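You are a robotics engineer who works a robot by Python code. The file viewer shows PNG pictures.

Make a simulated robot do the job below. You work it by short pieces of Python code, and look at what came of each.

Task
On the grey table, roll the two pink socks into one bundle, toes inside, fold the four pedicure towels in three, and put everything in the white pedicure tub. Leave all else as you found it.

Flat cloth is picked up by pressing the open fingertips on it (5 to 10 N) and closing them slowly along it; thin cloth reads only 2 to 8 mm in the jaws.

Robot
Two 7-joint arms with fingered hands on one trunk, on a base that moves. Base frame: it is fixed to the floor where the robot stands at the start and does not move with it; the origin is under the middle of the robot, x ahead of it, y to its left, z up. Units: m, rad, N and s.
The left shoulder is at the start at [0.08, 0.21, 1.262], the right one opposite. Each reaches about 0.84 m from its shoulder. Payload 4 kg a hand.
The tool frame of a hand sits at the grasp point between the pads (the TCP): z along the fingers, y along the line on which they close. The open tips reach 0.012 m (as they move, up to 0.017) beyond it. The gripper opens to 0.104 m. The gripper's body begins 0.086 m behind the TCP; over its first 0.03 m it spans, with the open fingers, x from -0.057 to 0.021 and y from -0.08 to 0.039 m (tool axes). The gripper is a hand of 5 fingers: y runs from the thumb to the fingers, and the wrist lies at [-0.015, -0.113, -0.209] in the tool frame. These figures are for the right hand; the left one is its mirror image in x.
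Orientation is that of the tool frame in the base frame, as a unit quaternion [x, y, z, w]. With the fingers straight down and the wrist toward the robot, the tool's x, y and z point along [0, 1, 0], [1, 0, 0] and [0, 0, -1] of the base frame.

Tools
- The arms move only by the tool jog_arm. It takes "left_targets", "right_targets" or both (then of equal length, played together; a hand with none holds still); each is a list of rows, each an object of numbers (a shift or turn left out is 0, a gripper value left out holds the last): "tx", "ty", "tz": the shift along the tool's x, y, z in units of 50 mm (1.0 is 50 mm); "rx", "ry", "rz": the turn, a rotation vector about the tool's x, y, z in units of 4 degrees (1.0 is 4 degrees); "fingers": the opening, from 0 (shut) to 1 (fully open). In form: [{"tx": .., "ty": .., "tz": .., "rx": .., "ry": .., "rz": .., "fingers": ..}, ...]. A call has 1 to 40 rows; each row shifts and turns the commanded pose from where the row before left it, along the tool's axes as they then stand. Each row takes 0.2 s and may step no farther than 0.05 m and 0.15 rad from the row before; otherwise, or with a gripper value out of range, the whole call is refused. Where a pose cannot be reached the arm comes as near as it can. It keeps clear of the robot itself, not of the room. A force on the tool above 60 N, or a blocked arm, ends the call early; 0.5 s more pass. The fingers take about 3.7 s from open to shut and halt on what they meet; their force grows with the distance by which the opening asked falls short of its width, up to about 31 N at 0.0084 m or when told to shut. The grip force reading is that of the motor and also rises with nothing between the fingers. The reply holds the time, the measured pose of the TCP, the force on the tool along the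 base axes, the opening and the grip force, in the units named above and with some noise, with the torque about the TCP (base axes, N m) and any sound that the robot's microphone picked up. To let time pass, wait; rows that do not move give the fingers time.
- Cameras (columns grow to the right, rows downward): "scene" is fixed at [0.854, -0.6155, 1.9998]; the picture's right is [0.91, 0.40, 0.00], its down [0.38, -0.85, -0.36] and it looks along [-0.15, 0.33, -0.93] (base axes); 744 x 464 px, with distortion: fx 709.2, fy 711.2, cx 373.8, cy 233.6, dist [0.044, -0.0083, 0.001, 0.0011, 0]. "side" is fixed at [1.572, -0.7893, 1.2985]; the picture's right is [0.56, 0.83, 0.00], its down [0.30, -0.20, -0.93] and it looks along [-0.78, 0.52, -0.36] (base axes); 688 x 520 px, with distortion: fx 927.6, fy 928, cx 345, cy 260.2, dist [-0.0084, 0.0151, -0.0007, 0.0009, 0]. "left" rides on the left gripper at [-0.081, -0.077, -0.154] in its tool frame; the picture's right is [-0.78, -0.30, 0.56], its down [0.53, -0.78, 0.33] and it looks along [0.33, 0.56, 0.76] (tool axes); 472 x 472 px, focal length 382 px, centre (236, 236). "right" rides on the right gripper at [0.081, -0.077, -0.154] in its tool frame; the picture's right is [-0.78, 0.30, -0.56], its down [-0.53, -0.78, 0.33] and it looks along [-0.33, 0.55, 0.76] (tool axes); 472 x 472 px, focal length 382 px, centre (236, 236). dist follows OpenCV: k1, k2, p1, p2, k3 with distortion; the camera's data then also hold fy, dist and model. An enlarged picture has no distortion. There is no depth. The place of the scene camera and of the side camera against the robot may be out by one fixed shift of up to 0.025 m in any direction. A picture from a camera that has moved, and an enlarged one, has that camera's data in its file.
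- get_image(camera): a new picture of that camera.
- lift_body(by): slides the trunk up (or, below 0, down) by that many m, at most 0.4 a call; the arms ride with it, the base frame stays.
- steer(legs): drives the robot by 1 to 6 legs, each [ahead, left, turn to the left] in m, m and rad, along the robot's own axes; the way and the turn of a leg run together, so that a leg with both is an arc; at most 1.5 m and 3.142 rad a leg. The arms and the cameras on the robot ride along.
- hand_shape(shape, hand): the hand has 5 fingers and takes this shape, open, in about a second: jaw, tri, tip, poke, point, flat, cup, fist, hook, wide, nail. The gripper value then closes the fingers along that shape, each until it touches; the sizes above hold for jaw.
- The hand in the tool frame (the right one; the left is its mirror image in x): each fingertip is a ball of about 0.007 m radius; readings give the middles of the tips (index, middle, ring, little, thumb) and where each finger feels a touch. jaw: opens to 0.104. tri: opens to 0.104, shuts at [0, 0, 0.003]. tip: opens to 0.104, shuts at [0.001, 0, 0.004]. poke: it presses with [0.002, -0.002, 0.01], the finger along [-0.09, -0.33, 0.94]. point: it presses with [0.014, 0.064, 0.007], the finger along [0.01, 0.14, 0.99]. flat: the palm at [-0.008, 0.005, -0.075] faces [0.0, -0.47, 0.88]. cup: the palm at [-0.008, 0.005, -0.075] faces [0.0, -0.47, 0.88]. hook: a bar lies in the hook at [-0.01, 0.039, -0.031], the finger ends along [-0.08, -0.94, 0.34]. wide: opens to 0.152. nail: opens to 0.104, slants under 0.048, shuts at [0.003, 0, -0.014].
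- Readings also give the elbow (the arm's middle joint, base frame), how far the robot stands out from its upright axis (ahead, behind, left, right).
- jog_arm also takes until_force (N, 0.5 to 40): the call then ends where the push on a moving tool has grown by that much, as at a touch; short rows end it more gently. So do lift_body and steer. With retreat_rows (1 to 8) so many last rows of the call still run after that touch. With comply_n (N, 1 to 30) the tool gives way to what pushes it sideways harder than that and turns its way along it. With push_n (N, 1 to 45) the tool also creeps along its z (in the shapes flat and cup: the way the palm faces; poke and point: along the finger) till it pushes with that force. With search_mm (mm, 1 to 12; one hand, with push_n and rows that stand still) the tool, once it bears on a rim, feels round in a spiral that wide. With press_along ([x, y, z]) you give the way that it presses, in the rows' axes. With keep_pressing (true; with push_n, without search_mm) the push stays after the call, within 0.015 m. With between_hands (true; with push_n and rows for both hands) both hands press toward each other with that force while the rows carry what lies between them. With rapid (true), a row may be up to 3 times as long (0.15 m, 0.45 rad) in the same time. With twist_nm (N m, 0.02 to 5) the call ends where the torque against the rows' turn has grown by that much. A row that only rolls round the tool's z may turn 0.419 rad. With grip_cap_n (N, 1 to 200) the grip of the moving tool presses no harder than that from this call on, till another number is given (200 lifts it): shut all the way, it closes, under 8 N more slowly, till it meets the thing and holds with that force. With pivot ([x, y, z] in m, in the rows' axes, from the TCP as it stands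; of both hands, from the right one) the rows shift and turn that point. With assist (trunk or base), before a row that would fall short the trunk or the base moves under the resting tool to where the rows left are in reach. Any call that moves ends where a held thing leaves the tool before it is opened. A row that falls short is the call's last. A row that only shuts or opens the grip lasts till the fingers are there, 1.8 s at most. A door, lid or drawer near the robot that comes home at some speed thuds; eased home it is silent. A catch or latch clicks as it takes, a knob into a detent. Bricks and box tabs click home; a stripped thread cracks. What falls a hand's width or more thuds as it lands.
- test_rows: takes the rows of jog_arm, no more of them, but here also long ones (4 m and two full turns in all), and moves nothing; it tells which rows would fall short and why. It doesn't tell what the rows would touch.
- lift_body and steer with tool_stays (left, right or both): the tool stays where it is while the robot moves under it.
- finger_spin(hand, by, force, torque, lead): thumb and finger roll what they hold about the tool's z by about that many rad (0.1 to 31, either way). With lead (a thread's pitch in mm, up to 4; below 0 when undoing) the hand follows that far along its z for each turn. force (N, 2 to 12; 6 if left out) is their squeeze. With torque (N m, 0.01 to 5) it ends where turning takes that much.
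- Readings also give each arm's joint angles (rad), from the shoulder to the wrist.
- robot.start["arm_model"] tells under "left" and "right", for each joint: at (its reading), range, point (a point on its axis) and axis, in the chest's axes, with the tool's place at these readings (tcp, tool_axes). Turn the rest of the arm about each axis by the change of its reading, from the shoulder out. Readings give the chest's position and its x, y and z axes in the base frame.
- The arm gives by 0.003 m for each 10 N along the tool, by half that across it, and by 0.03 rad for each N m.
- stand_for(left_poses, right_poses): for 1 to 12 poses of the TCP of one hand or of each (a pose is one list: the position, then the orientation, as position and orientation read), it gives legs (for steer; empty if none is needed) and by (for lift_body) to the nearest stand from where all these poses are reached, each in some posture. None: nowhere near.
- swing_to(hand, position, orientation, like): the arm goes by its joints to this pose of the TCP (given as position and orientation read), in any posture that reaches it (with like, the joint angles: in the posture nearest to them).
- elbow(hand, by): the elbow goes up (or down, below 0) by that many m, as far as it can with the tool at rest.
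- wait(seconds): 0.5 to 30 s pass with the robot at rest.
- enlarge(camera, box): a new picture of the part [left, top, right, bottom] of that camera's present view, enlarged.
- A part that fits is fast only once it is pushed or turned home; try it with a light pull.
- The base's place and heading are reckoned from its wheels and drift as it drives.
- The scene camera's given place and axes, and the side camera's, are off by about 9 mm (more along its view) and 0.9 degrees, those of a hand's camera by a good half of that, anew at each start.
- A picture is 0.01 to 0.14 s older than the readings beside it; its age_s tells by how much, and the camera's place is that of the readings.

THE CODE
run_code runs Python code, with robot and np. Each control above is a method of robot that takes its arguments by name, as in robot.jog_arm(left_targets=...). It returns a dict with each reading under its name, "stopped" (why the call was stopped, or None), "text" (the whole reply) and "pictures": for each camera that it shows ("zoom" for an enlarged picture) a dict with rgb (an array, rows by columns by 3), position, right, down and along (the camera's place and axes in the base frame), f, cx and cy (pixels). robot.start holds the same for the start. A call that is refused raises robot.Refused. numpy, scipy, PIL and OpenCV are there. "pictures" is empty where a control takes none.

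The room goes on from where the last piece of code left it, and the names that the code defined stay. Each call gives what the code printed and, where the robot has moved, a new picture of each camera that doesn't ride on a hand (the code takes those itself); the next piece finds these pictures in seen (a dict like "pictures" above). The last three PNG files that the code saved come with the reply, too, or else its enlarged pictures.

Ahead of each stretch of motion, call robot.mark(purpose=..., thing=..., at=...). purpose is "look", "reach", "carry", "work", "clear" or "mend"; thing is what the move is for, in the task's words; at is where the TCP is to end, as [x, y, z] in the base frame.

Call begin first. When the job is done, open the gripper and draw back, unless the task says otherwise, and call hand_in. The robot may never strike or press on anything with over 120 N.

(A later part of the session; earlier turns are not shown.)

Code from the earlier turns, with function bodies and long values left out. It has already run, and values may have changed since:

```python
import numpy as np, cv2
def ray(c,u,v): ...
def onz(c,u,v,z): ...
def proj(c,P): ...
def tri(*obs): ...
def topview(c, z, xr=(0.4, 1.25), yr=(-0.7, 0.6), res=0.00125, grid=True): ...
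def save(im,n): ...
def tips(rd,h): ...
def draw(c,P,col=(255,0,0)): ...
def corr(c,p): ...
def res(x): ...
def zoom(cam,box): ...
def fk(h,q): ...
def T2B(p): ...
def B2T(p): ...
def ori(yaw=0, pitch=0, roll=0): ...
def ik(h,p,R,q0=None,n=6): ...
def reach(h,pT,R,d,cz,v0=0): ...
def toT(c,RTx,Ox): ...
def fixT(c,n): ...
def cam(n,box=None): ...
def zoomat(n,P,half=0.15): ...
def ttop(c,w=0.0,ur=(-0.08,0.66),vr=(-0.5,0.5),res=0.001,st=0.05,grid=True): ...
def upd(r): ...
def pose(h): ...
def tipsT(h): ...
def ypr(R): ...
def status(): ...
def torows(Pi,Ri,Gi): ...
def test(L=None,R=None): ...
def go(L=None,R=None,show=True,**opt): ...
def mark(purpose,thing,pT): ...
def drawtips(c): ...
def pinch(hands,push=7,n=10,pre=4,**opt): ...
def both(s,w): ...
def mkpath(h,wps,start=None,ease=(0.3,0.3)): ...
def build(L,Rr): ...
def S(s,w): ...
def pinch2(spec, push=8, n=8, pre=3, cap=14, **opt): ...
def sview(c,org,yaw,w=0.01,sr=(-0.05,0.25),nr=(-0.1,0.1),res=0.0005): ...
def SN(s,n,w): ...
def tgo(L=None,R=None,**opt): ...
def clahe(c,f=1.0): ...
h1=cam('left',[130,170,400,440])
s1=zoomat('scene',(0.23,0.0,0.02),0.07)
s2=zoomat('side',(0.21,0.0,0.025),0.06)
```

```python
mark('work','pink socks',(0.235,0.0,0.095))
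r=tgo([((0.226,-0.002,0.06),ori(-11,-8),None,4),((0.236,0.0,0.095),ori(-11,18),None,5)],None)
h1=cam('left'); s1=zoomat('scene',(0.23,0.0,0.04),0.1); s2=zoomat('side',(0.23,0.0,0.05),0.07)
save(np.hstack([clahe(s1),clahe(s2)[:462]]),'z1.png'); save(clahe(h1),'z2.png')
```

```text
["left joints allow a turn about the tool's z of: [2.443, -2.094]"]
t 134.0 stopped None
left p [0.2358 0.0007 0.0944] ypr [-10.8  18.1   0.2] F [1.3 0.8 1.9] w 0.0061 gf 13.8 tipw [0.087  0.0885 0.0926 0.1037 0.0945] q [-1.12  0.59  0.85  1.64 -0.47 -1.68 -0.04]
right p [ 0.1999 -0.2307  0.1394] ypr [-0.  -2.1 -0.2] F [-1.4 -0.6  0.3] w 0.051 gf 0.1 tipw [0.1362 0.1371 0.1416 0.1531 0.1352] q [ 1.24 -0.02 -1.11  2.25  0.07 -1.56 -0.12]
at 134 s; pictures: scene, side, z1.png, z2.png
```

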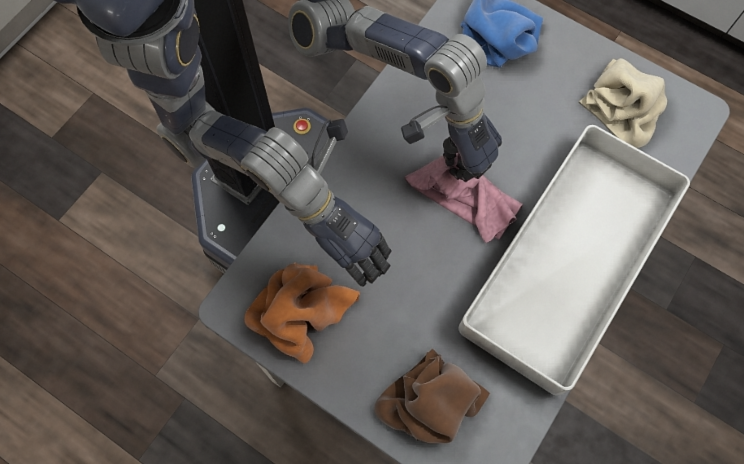

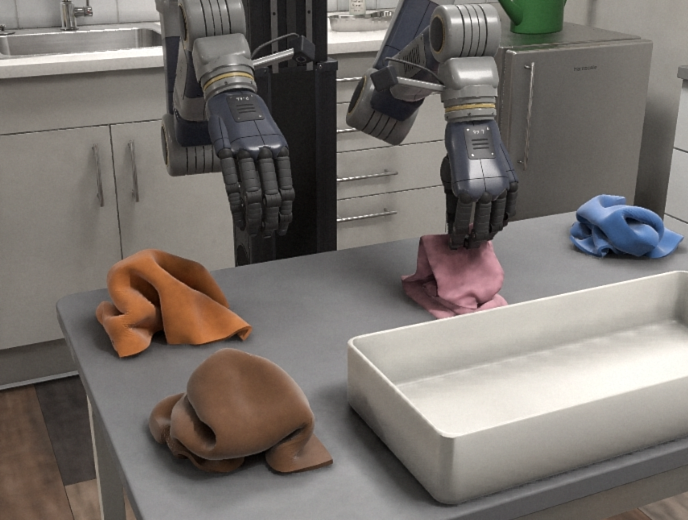

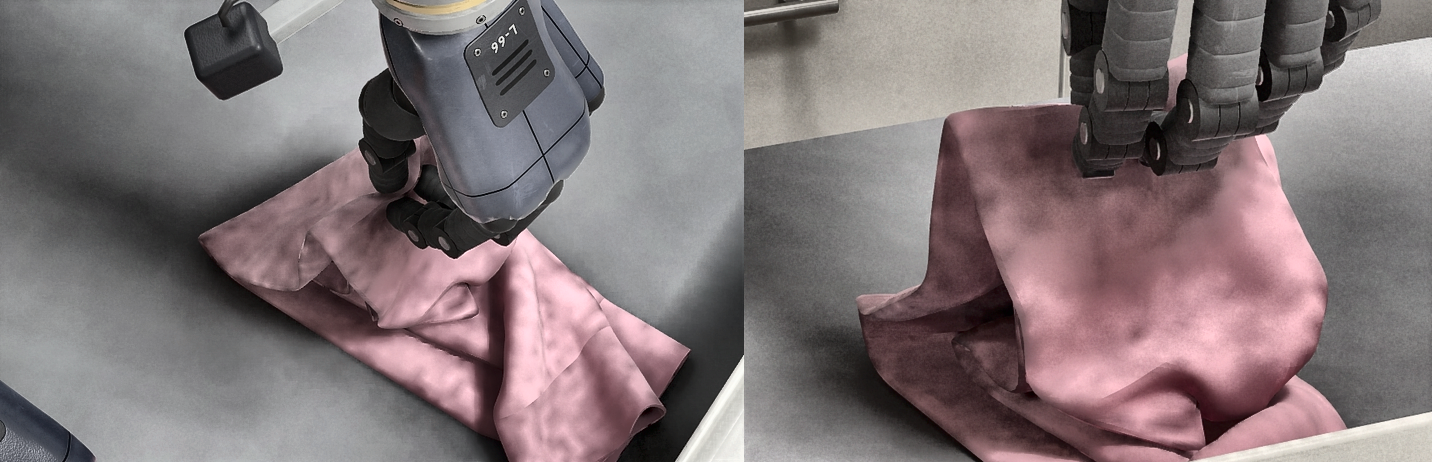

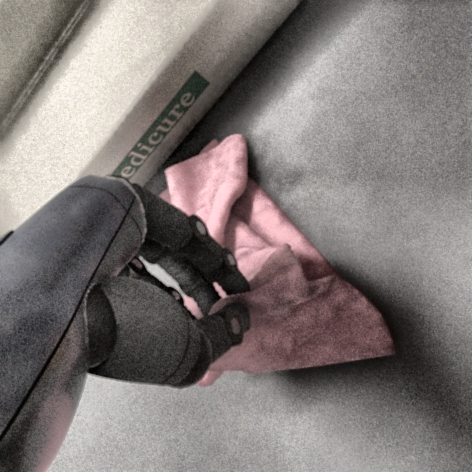

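```python
mark('work','pink socks',(0.29,-0.002,0.05))
r=tgo([((0.275,-0.002,0.094),ori(-8,30),None,4),((0.305,-0.004,0.078),ori(-4,34),None,4),((0.298,-0.004,0.06),ori(-2,36),None,3)],None)
h1=cam('left'); s1=zoomat('scene',(0.25,0.0,0.04),0.1); s2=zoomat('side',(0.25,0.0,0.05),0.07)
save(np.hstack([clahe(s1),clahe(s2)[:462]]),'z1.png'); save(clahe(h1),'z2.png')
```

```text
["left joints allow a turn about the tool's z of: [1.396, -1.047]"]
t 136.8 stopped None
left p [ 0.298  -0.0048  0.0596] ypr [-2.2 36.1 -0.2] F [3.5 0.9 3. ] w 0.0061 gf 14.0 tipw [0.0497 0.0525 0.0561 0.065  0.0609] q [-0.76  0.9   0.81  0.99 -0.61 -1.66  0.08]
right p [ 0.1998 -0.2307  0.1395] ypr [-0.  -2.1 -0.2] F [-0.9 -1.   0.6] w 0.051 gf 0.1 tipw [0.1363 0.1372 0.1417 0.1532 0.1353] q [ 1.24 -0.02 -1.11  2.25  0.07 -1.56 -0.12]
at 137 s; pictures: scene, side, z1.png, z2.png
```

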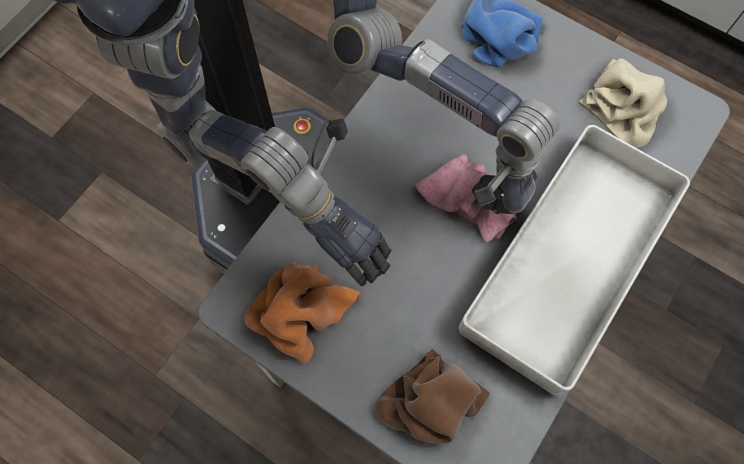

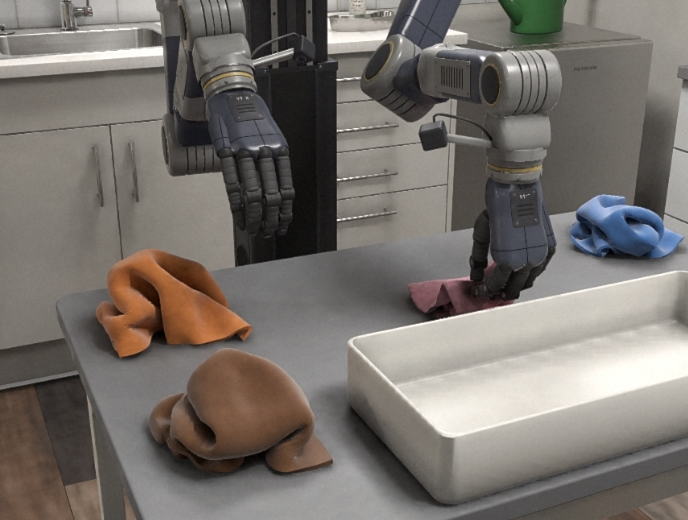

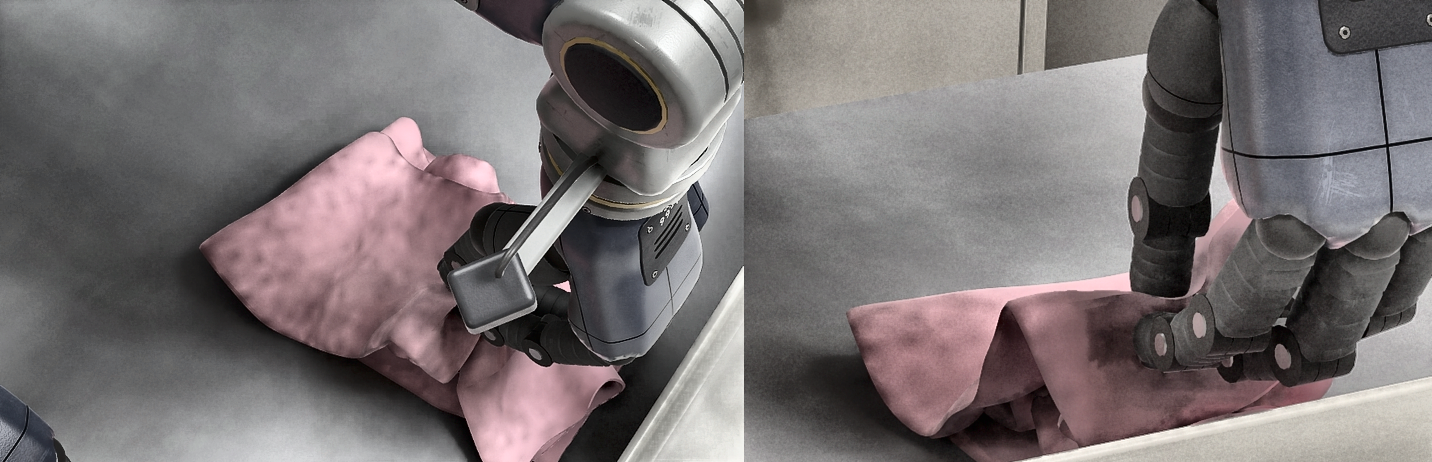

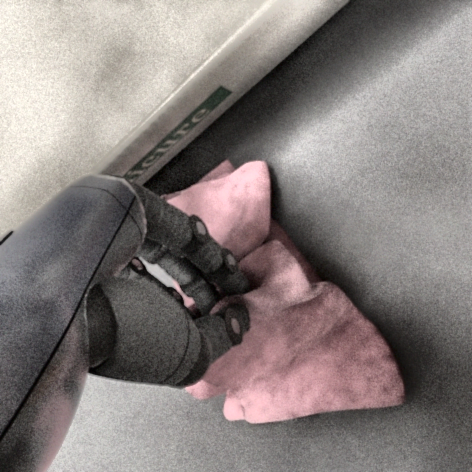

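```python
mark('mend','pink socks',(0.09,0.113,0.026))
r=tgo([((0.28,-0.002,0.10),ori(-6,24),None,4),((0.20,0.02,0.125),ori(-30,8),None,5),((0.125,0.075,0.078),ori(-54,-8),None,5),((0.09,0.113,0.028),ori(-60,-20),None,5)],None)
h1=cam('left'); s1=zoomat('scene',(0.2,0.05,0.02),0.15); s2=zoomat('side',(0.18,0.05,0.03),0.09)
save(np.hstack([clahe(s1),clahe(s2)[:462]]),'z1.png'); save(clahe(h1),'z2.png')
```

```text
["left joints allow a turn about the tool's z of: [1.571, -1.222]"]
t 141.8 stopped None
left p [0.09   0.1122 0.0282] ypr [-59.9 -20.1   0.1] F [ 1.  -0.1  0.4] w 0.0058 gf 13.5 tipw [0.0282 0.0282 0.0299 0.0419 0.026 ] q [-1.11 -0.9   0.66  1.96  1.55 -0.56 -1.28]
right p [ 0.1997 -0.2295  0.1395] ypr [-0.  -2.  -0.2] F [-0.8 -0.  -0.6] w 0.051 gf 0.1 tipw [0.1362 0.1371 0.1416 0.1531 0.1354] q [ 1.24 -0.02 -1.11  2.24  0.07 -1.56 -0.12]
at 142 s; pictures: scene, side, z1.png, z2.png
```

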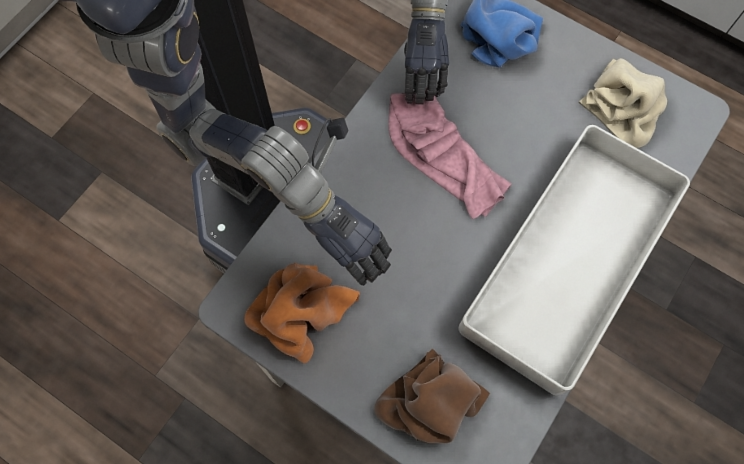

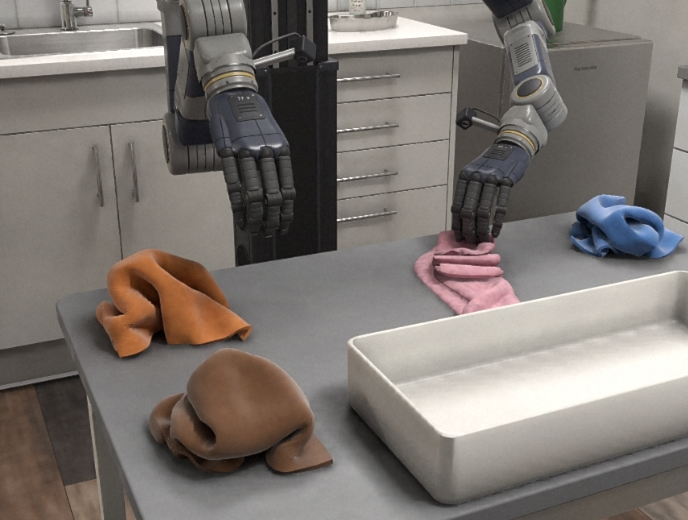

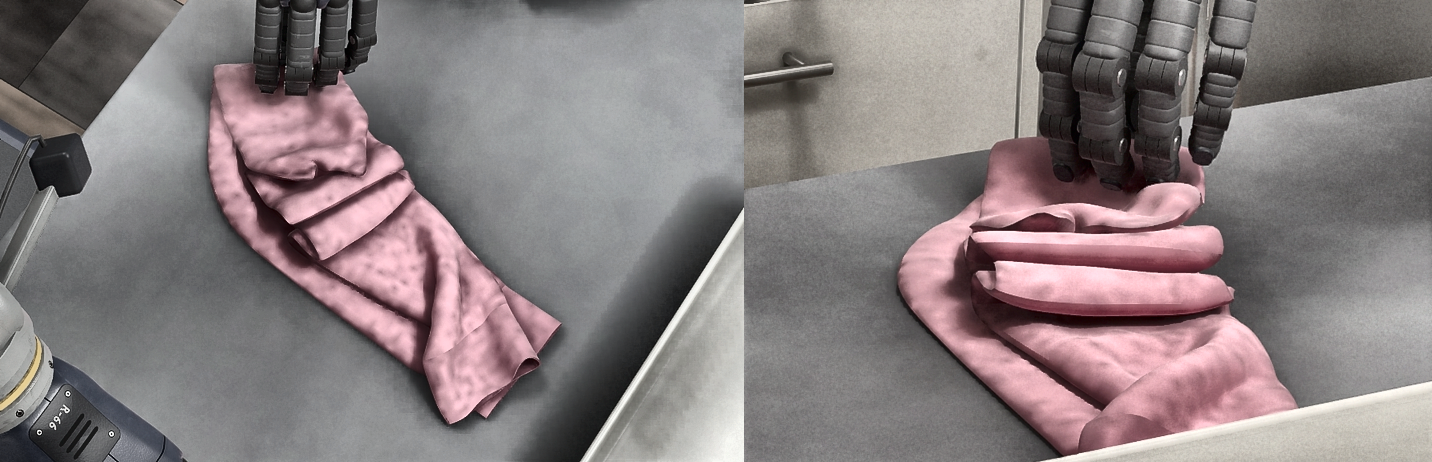

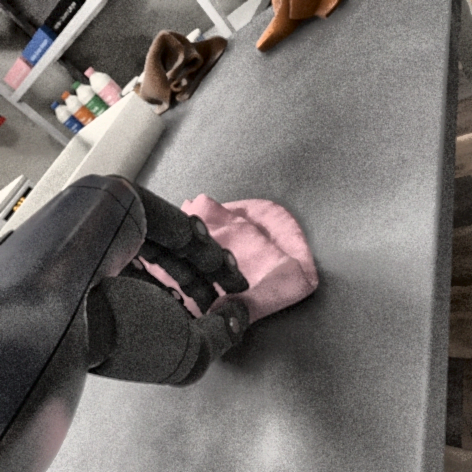

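```python
mark('mend','pink socks',(0.115,0.075,0.085))
r=tgo([((0.088,0.115,0.024),ori(-60,-20),0.08,2),((0.085,0.12,0.03),ori(-60,-18),0.32,5),((0.088,0.118,0.062),ori(-60,-10),0.36,3),((0.112,0.082,0.088),ori(-56,5),0.4,4)],None)
h1=cam('left'); s1=zoomat('scene',(0.19,0.05,0.02),0.13); s2=zoomat('side',(0.15,0.06,0.03),0.07)
save(np.hstack([clahe(s1),clahe(s2)[:462]]),'z1.png'); save(np.hstack([clahe(h1),ttop(h1,0.025,(0.04,0.323),(-0.06,0.2),0.0006,0.02)[:472]]),'z2.png')
```

```text
["left joints allow a turn about the tool's z of: [0.349, -1.571]"]
t 145.7 stopped None
left p [0.1115 0.0823 0.0883] ypr [-56.1   5.1  -0.1] F [-0.6 -0.6  1.3] w 0.0425 gf 0.1 tipw [0.081  0.0813 0.0861 0.0972 0.0886] q [-1.61 -0.51  1.15  2.2   0.64 -1.39 -0.26]
right p [ 0.1997 -0.2298  0.1395] ypr [-0.  -2.  -0.2] F [-1.2 -0.5  0.2] w 0.051 gf 0.0 tipw [0.1362 0.1371 0.1416 0.1531 0.1354] q [ 1.24 -0.02 -1.11  2.24  0.07 -1.56 -0.12]
at 146 s; pictures: scene, side, z1.png, z2.png
```

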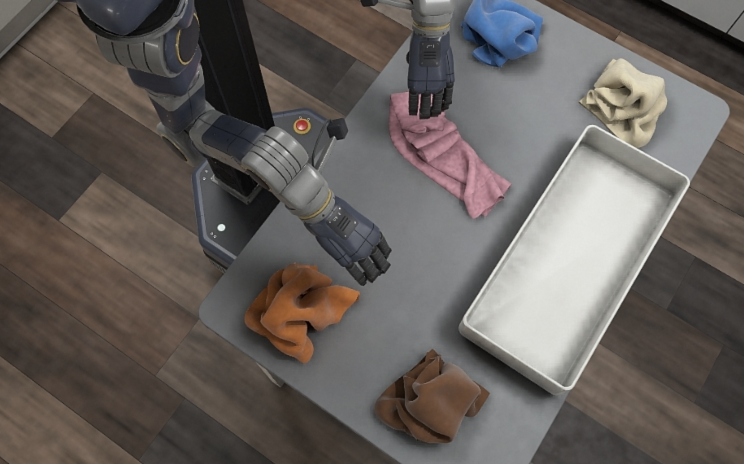

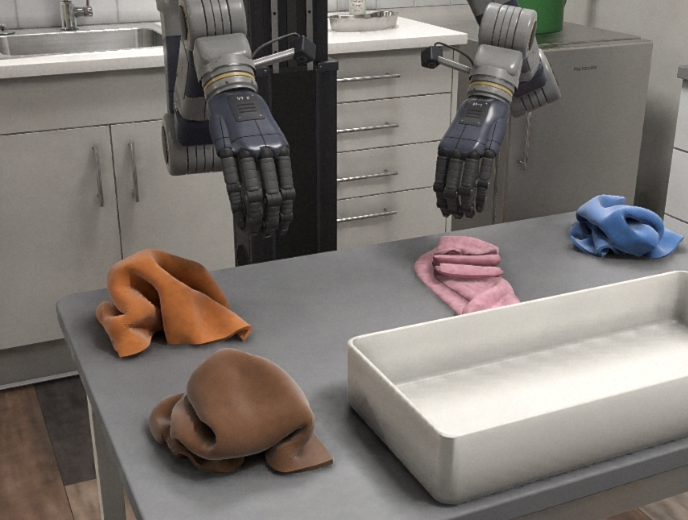

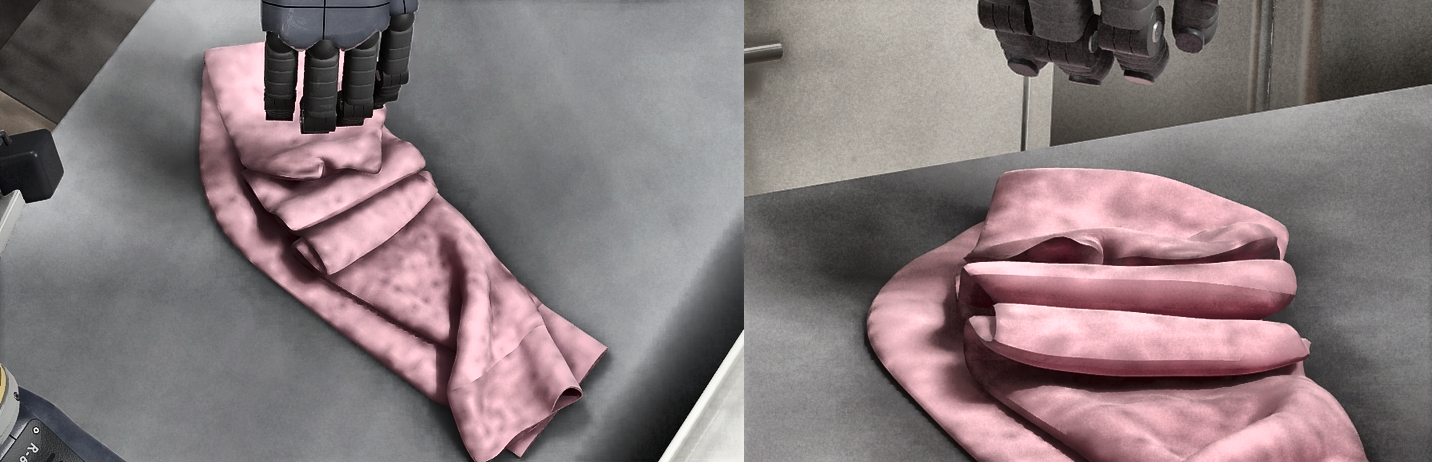

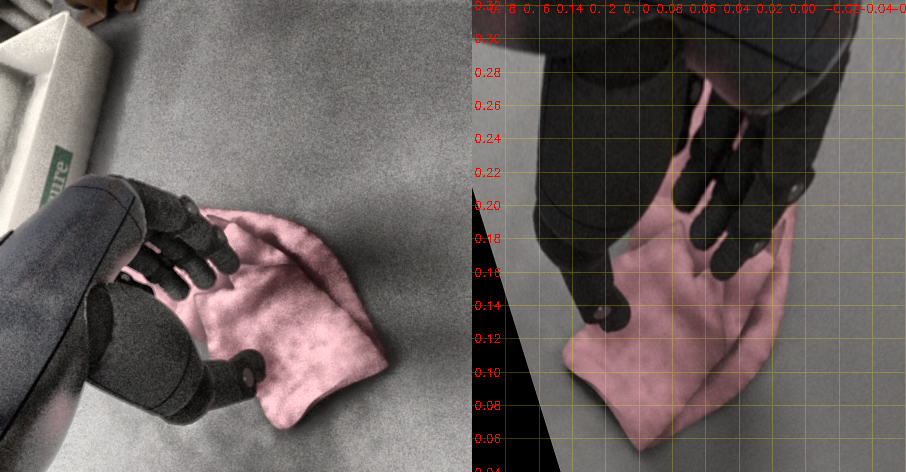

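```python
print('notch',tri((s1,322,163),(s2,357,245)))
print('left corner',tri((s1,380,170),(s2,535,228)))
print('right corner',tri((s1,243,165),(s2,222,260)))
print('pleat1 R',tri((s1,287,228),(s2,222,272)),'L',tri((s1,425,165),(s2,548,272)))
print('pleat2 R',tri((s1,327,273),(s2,255,330)),'L',tri((s1,436,190),(s2,558,345)))
print('cuff corner',onz(s1,474,470,0.012), onz(s1,606,348,0.004),onz(s1,580,397,0.02))
s3=zoomat('scene',(0.29,0.01,0.02),0.08); save(clahe(s3),'z1.png')
```

```text
notch (array([0.1453, 0.0652, 0.0313]), [0.0003, 0.0003])
left corner (array([0.1802, 0.0858, 0.0413]), [0.0115, 0.0115])
right corner (array([0.1056, 0.0468, 0.016 ]), [0.0001, 0.0001])
pleat1 R (array([0.1513, 0.0196, 0.033 ]), [0.0003, 0.0003]) L (array([0.1942, 0.0936, 0.0362]), [0.0004, 0.0004])
pleat2 R (array([0.1835, 0.0107, 0.0297]), [0.0007, 0.0007]) L (array([0.2042, 0.092 , 0.0196]), [0.0002, 0.0002])
cuff corner [ 0.3078 -0.0368  0.012 ] [0.3302 0.0692 0.004 ] [0.3341 0.0282 0.02  ]
at 146 s; pictures: z1.png
```

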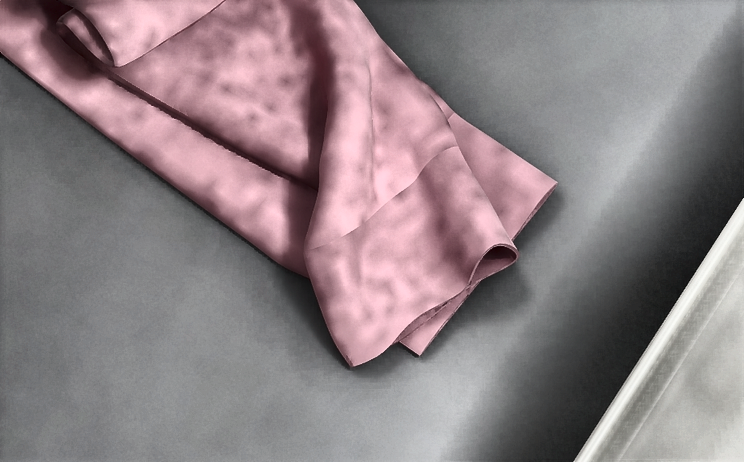

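```python
mark('mend','pink socks',(0.111,0.092,0.024))
r=tgo([((0.111,0.092,0.05),ori(-47,-3),0.46,4),((0.111,0.092,0.0235),ori(-47,-3),0.46,4),(None,None,0.0,9),(None,None,0.0,1)],None,grip_cap_n=14)
h1=cam('left',[130,170,400,440]); s1=zoomat('scene',(0.14,0.07,0.02),0.09); s2=zoomat('side',(0.13,0.08,0.03),0.06)
save(np.hstack([clahe(s1),clahe(s2)[:462]]),'z1.png'); save(clahe(h1),'z2.png')
```

```text
['left_mean force: [-0.24, -0.23, 1.8]', 'right_mean force: [-1.14, -1.47, 0.14]', "left joints allow a turn about the tool's z of: [1.047, -1.92]"]
t 150.4 stopped None
left p [0.112  0.0918 0.0235] ypr [-47.1  -3.2   0.1] F [-0.2 -0.2  1.7] w 0.0102 gf 14.0 tipw [0.0206 0.0223 0.0242 0.0365 0.0239] q [-1.26 -0.67  0.7   2.08  0.54 -0.85 -0.2 ]
right p [ 0.1998 -0.2297  0.1395] ypr [-0.  -2.  -0.2] F [-0.8 -1.7  0. ] w 0.051 gf 0.1 tipw [0.1362 0.1371 0.1416 0.1531 0.1354] q [ 1.24 -0.01 -1.11  2.24  0.07 -1.56 -0.11]
at 150 s; pictures: scene, side, z1.png, z2.png
```

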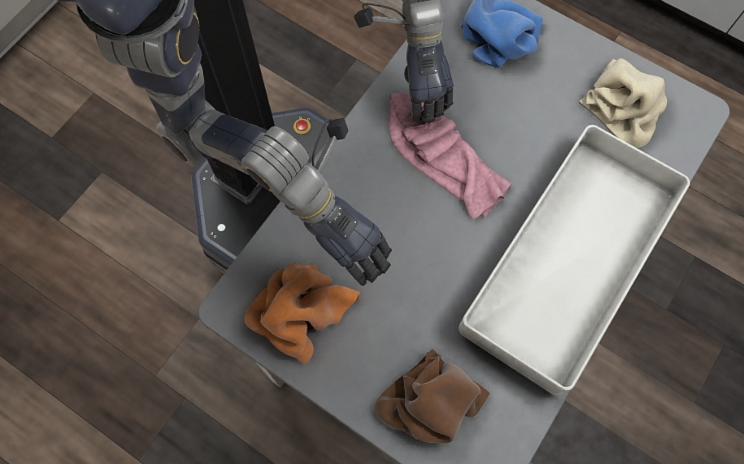

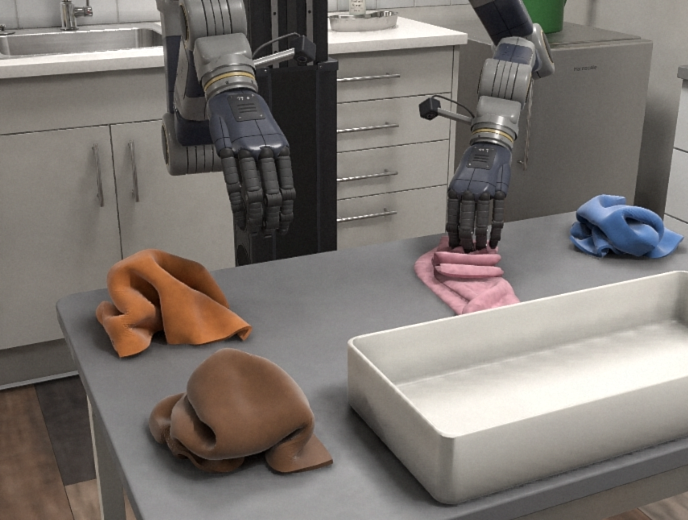

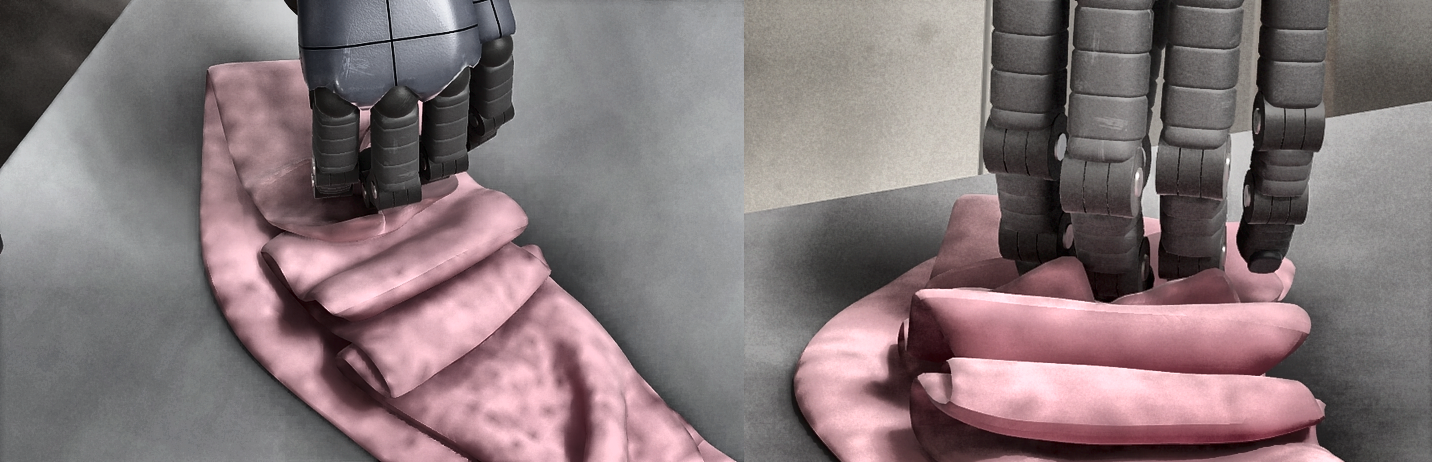

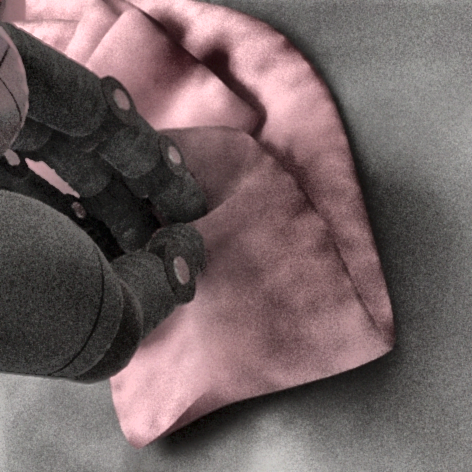

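```python
mark('mend','pink socks',(0.052,0.16,0.03))
r=tgo([((0.106,0.098,0.05),ori(-48,-3),None,3),((0.075,0.134,0.055),ori(-51,-6),None,4),((0.052,0.16,0.032),ori(-53,-10),None,4)],None)
h1=cam('left'); s1=zoomat('scene',(0.12,0.11,0.02),0.11); s2=zoomat('side',(0.11,0.11,0.03),0.07)
save(np.hstack([clahe(s1),clahe(s2)[:462]]),'z1.png'); save(clahe(h1),'z2.png')
```

```text
["left joints allow a turn about the tool's z of: [2.094, -1.047]"]
t 153.1 stopped None
left p [0.0523 0.1612 0.0314] ypr [-52.9  -9.9  -0.3] F [ 1.3 -0.3  0.4] w 0.0099 gf 14.1 tipw [0.0298 0.0309 0.0329 0.0448 0.0316] q [-1.09 -1.12  0.59  2.11  1.26 -0.45 -0.9 ]
right p [ 0.1995 -0.2294  0.1396] ypr [-0.  -2.  -0.2] F [-1.6 -1.3  0.2] w 0.051 gf 0.1 tipw [0.1363 0.1372 0.1417 0.1532 0.1355] q [ 1.24 -0.02 -1.11  2.24  0.07 -1.56 -0.12]
at 153 s; pictures: scene, side, z1.png, z2.png
```

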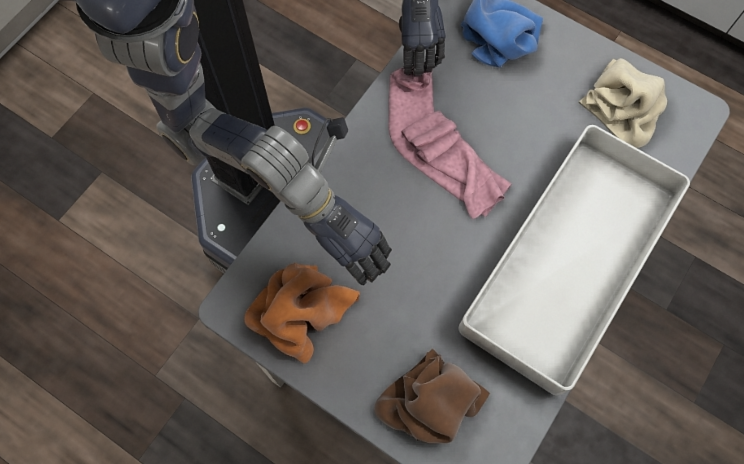

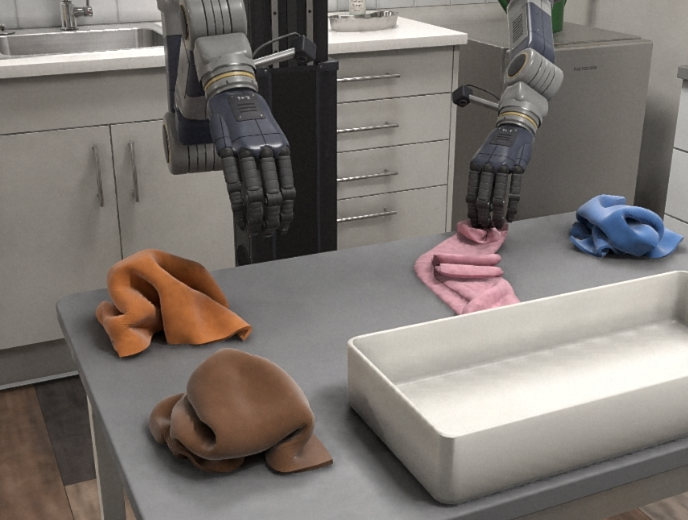

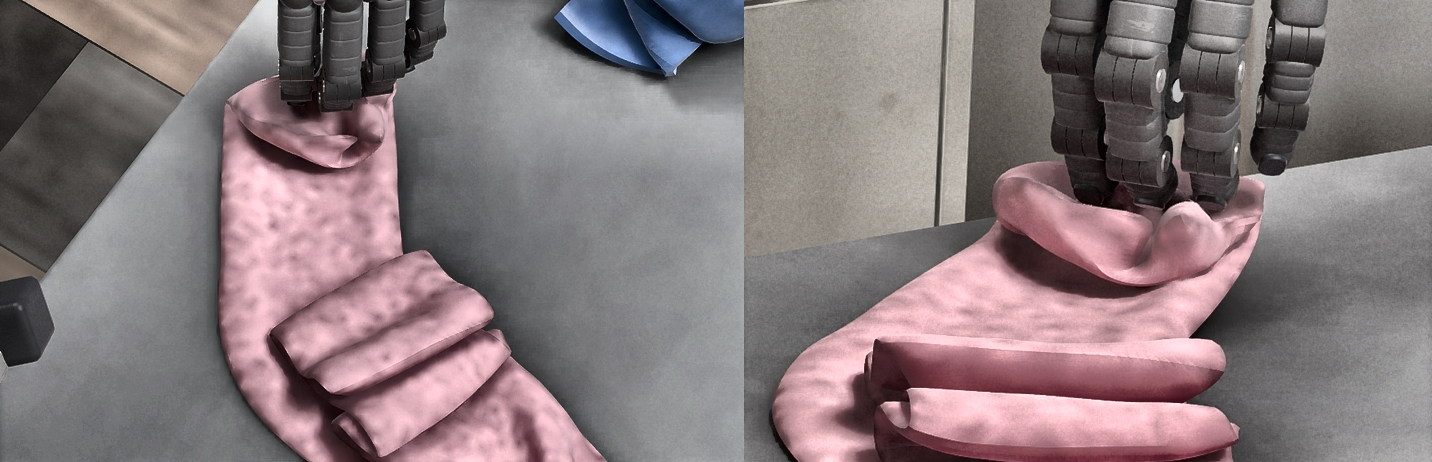

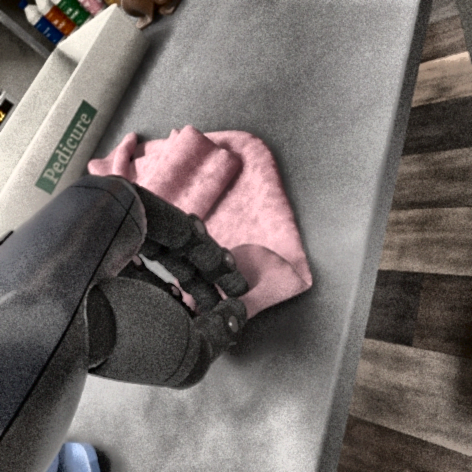

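```python
mark('work','pink socks',(0.061,0.147,0.016))
r=tgo([((0.062,0.146,0.028),ori(-55,-4),None,3),((0.063,0.144,0.0165),ori(-55,-3),None,3),(None,None,None,1),((0.066,0.139,0.022),ori(-55,-3),0.22,4),((0.07,0.134,0.05),ori(-52,0),0.3,3),((0.15,0.075,0.095),ori(-25,10),0.45,6)],None)
h1=cam('left'); s1=zoomat('scene',(0.13,0.10,0.02),0.12); s2=zoomat('side',(0.13,0.09,0.03),0.07)
save(np.hstack([clahe(s1),clahe(s2)[:462]]),'z1.png'); save(clahe(h1,1.4),'z2.png')
```

```text
["left joints allow a turn about the tool's z of: [0.873, -3.665]"]
t 157.5 stopped None
left p [0.1489 0.0735 0.0959] ypr [-24.8   9.9   0.4] F [ 1.1 -0.9  2.4] w 0.0459 gf 0.0 tipw [0.0866 0.0872 0.0911 0.1028 0.0982] q [-1.24 -0.    0.86  2.14  0.02 -1.66 -0.04]
right p [ 0.1997 -0.2305  0.1394] ypr [-0.  -2.1 -0.2] F [-1.2 -1.2  0. ] w 0.051 gf 0.0 tipw [0.1362 0.1371 0.1416 0.1531 0.1352] q [ 1.24 -0.02 -1.11  2.24  0.07 -1.56 -0.12]
at 157 s; pictures: scene, side, z1.png, z2.png
```

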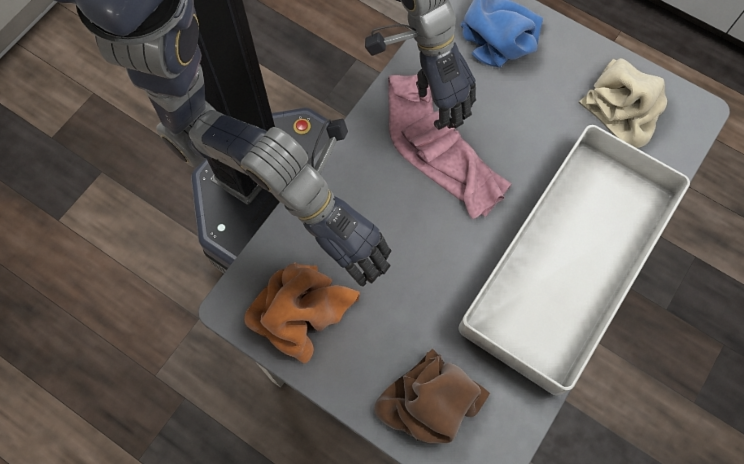

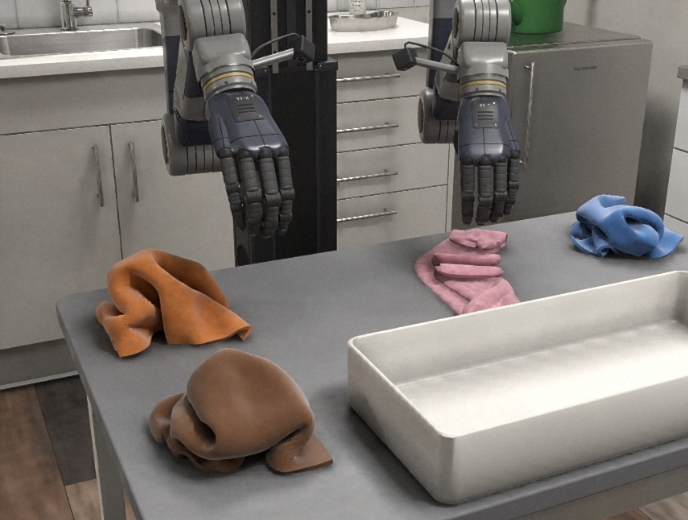

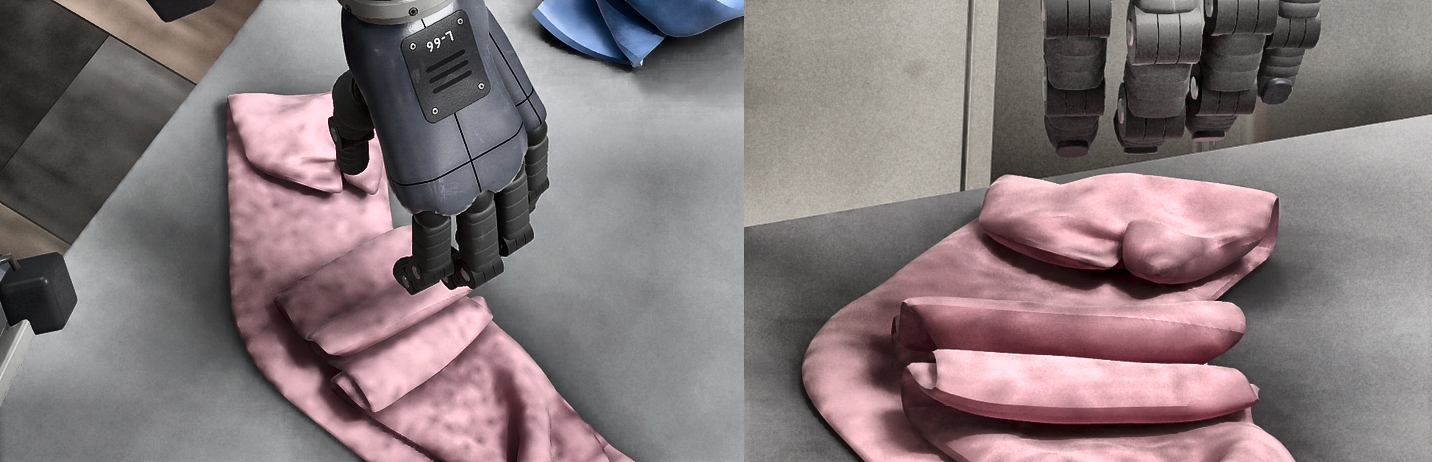

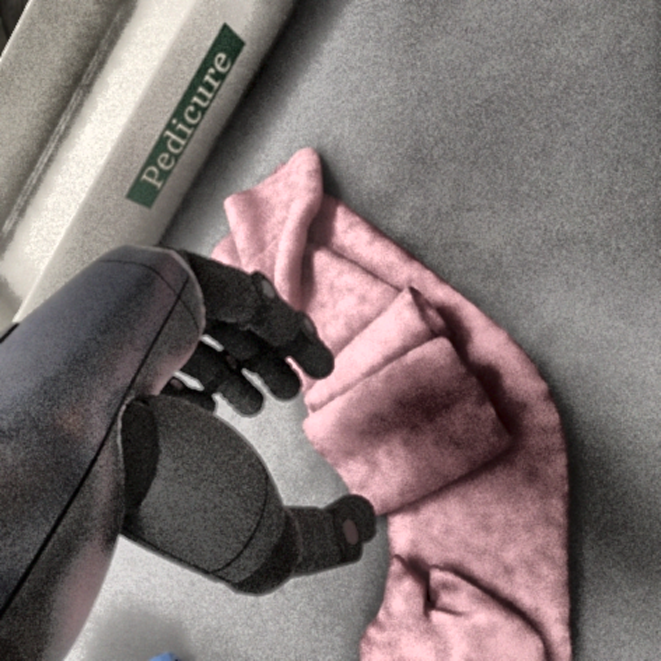

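```python
print('pleat2',tri((s1,372,411),(s2,192,385)),tri((s1,491,317),(s2,508,400)),'pleat1',tri((s1,327,354),(s2,160,318)))
print('lower fold',tri((s1,229,95),(s2,255,177)),onz(s1,229,95,0.015), onz(s1,340,192,0.015))
mark('mend','pink socks',(0.185,0.043,0.028))
r=tgo([((0.193,0.041,0.06),ori(-16,12),0.26,4),((0.194,0.041,0.0288),ori(-16,12),0.26,4),((0.185,0.043,0.0275),ori(-16,24),0.06,5),(None,None,0.0,2),(None,None,0.0,1)],None,grip_cap_n=14)
h1=cam('left',[130,170,400,440]); s1=zoomat('scene',(0.17,0.05,0.02),0.08); s2=zoomat('side',(0.17,0.05,0.03),0.06)
save(np.hstack([clahe(s1),clahe(s2)[:462]]),'z1.png'); save(clahe(h1),'z2.png')
```

```text
pleat2 (array([0.1841, 0.0108, 0.0276]), [0.0001, 0.0001]) (array([0.2035, 0.0937, 0.0166]), [0.0004, 0.0004]) pleat1 (array([0.1495, 0.022 , 0.0318]), [0.0008, 0.0008])
lower fold (array([0.021 , 0.1293, 0.0128]), [0.0015, 0.0015]) [0.0221 0.1297 0.015 ] [0.1013 0.1132 0.015 ]
['left_mean force: [2.73, 0.03, 2.46]', 'right_mean force: [-1.21, -1.28, 0.18]', "left joints allow a turn about the tool's z of: [1.222, -2.443]"]
t 161.3 stopped None
left p [0.1855 0.043  0.0275] ypr [-16.   23.8  -0.3] F [2.7 0.6 2.6] w 0.0075 gf 14.0 tipw [0.0211 0.0227 0.0249 0.0347 0.0282] q [-1.16  0.31  0.88  1.69 -0.23 -1.65 -0.05]
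right p [ 0.1997 -0.2304  0.1394] ypr [-0.  -2.  -0.1] F [-0.9 -1.5  0.1] w 0.051 gf 0.0 tipw [0.1361 0.1371 0.1415 0.153  0.1352] q [ 1.24 -0.02 -1.11  2.24  0.07 -1.56 -0.12]
at 161 s; pictures: scene, side, z1.png, z2.png
```

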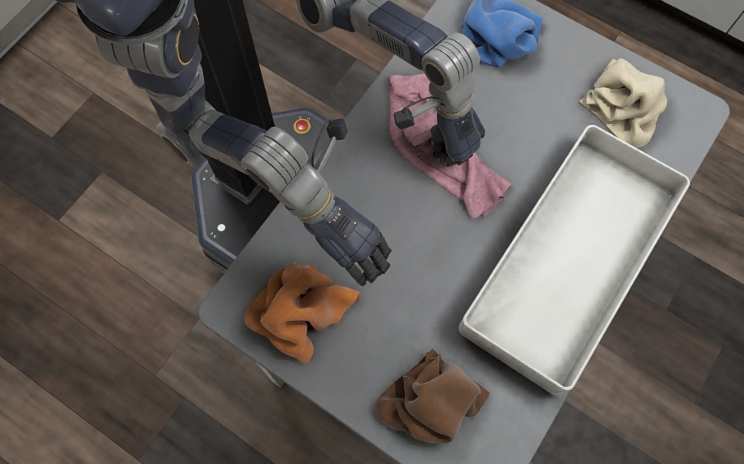

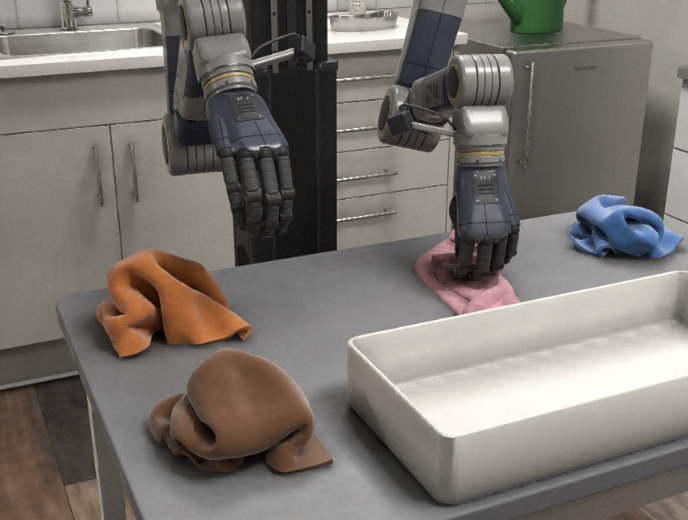

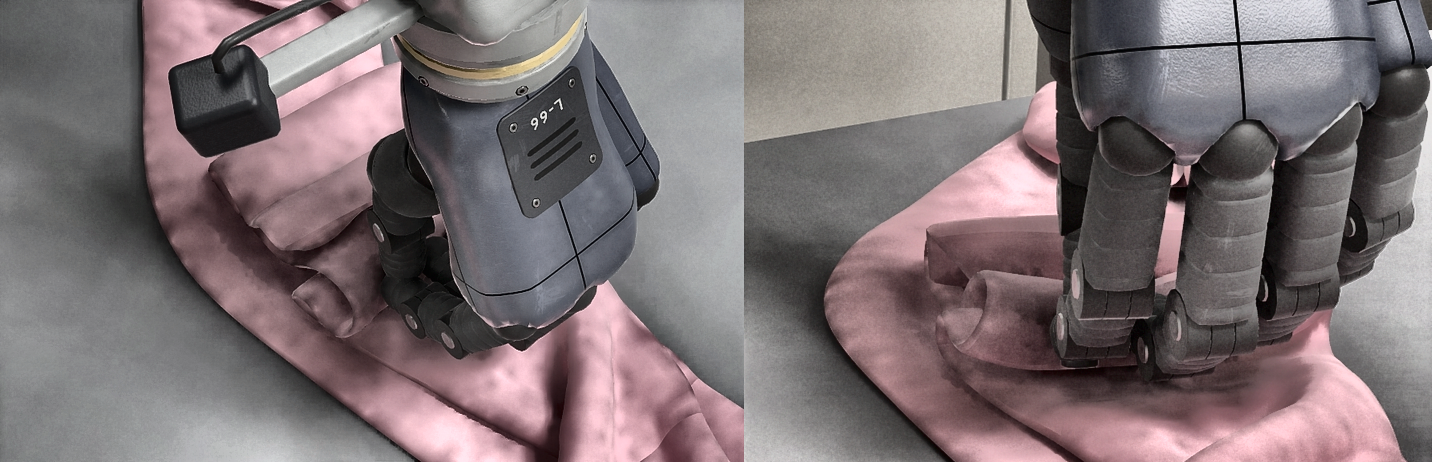

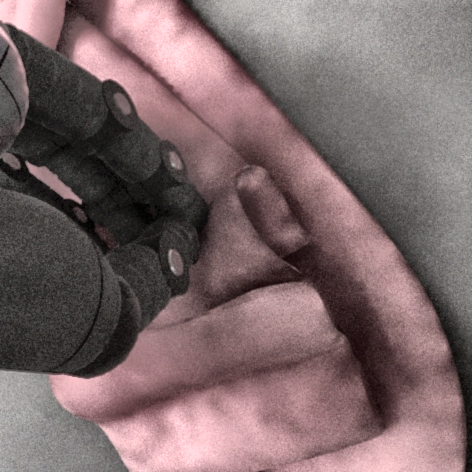

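```python
mark('mend','pink socks',(0.125,0.08,0.115))
r=tgo([((0.183,0.044,0.06),ori(-18,18),None,3),((0.16,0.058,0.11),ori(-30,6),None,4),((0.122,0.085,0.115),ori(-45,-4),None,4)],None)
h1=cam('left'); s1=zoomat('scene',(0.14,0.08,0.04),0.12); s2=zoomat('side',(0.14,0.08,0.06),0.08)
save(np.hstack([clahe(s1),clahe(s2)[:462]]),'z1.png'); save(clahe(h1),'z2.png')
```

```text
["left joints allow a turn about the tool's z of: [1.047, -3.142]", 'stopped in row 4 (left hand): the held thing left the tool; the commanded pose is now the measured one']
t 162.4 stopped stopped in row 4 (left hand): the held thing left the tool; the commanded pose is now the measured one
left p [0.1812 0.0443 0.0681] ypr [-19.8  16.7  -0.1] F [ 2.2 -0.6  3.3] w 0.0 gf 0.1 tipw [0.0611 0.0631 0.0676 0.0787 0.0674] q [-1.2   0.25  0.86  1.88 -0.18 -1.68 -0.08]
right p [ 0.1996 -0.2302  0.1395] ypr [-0.  -2.1 -0.2] F [-1.1 -1.4  0.1] w 0.051 gf 0.1 tipw [0.1363 0.1372 0.1417 0.1532 0.1353] q [ 1.24 -0.02 -1.11  2.24  0.07 -1.56 -0.12]
at 162 s; pictures: scene, side, z1.png, z2.png
```

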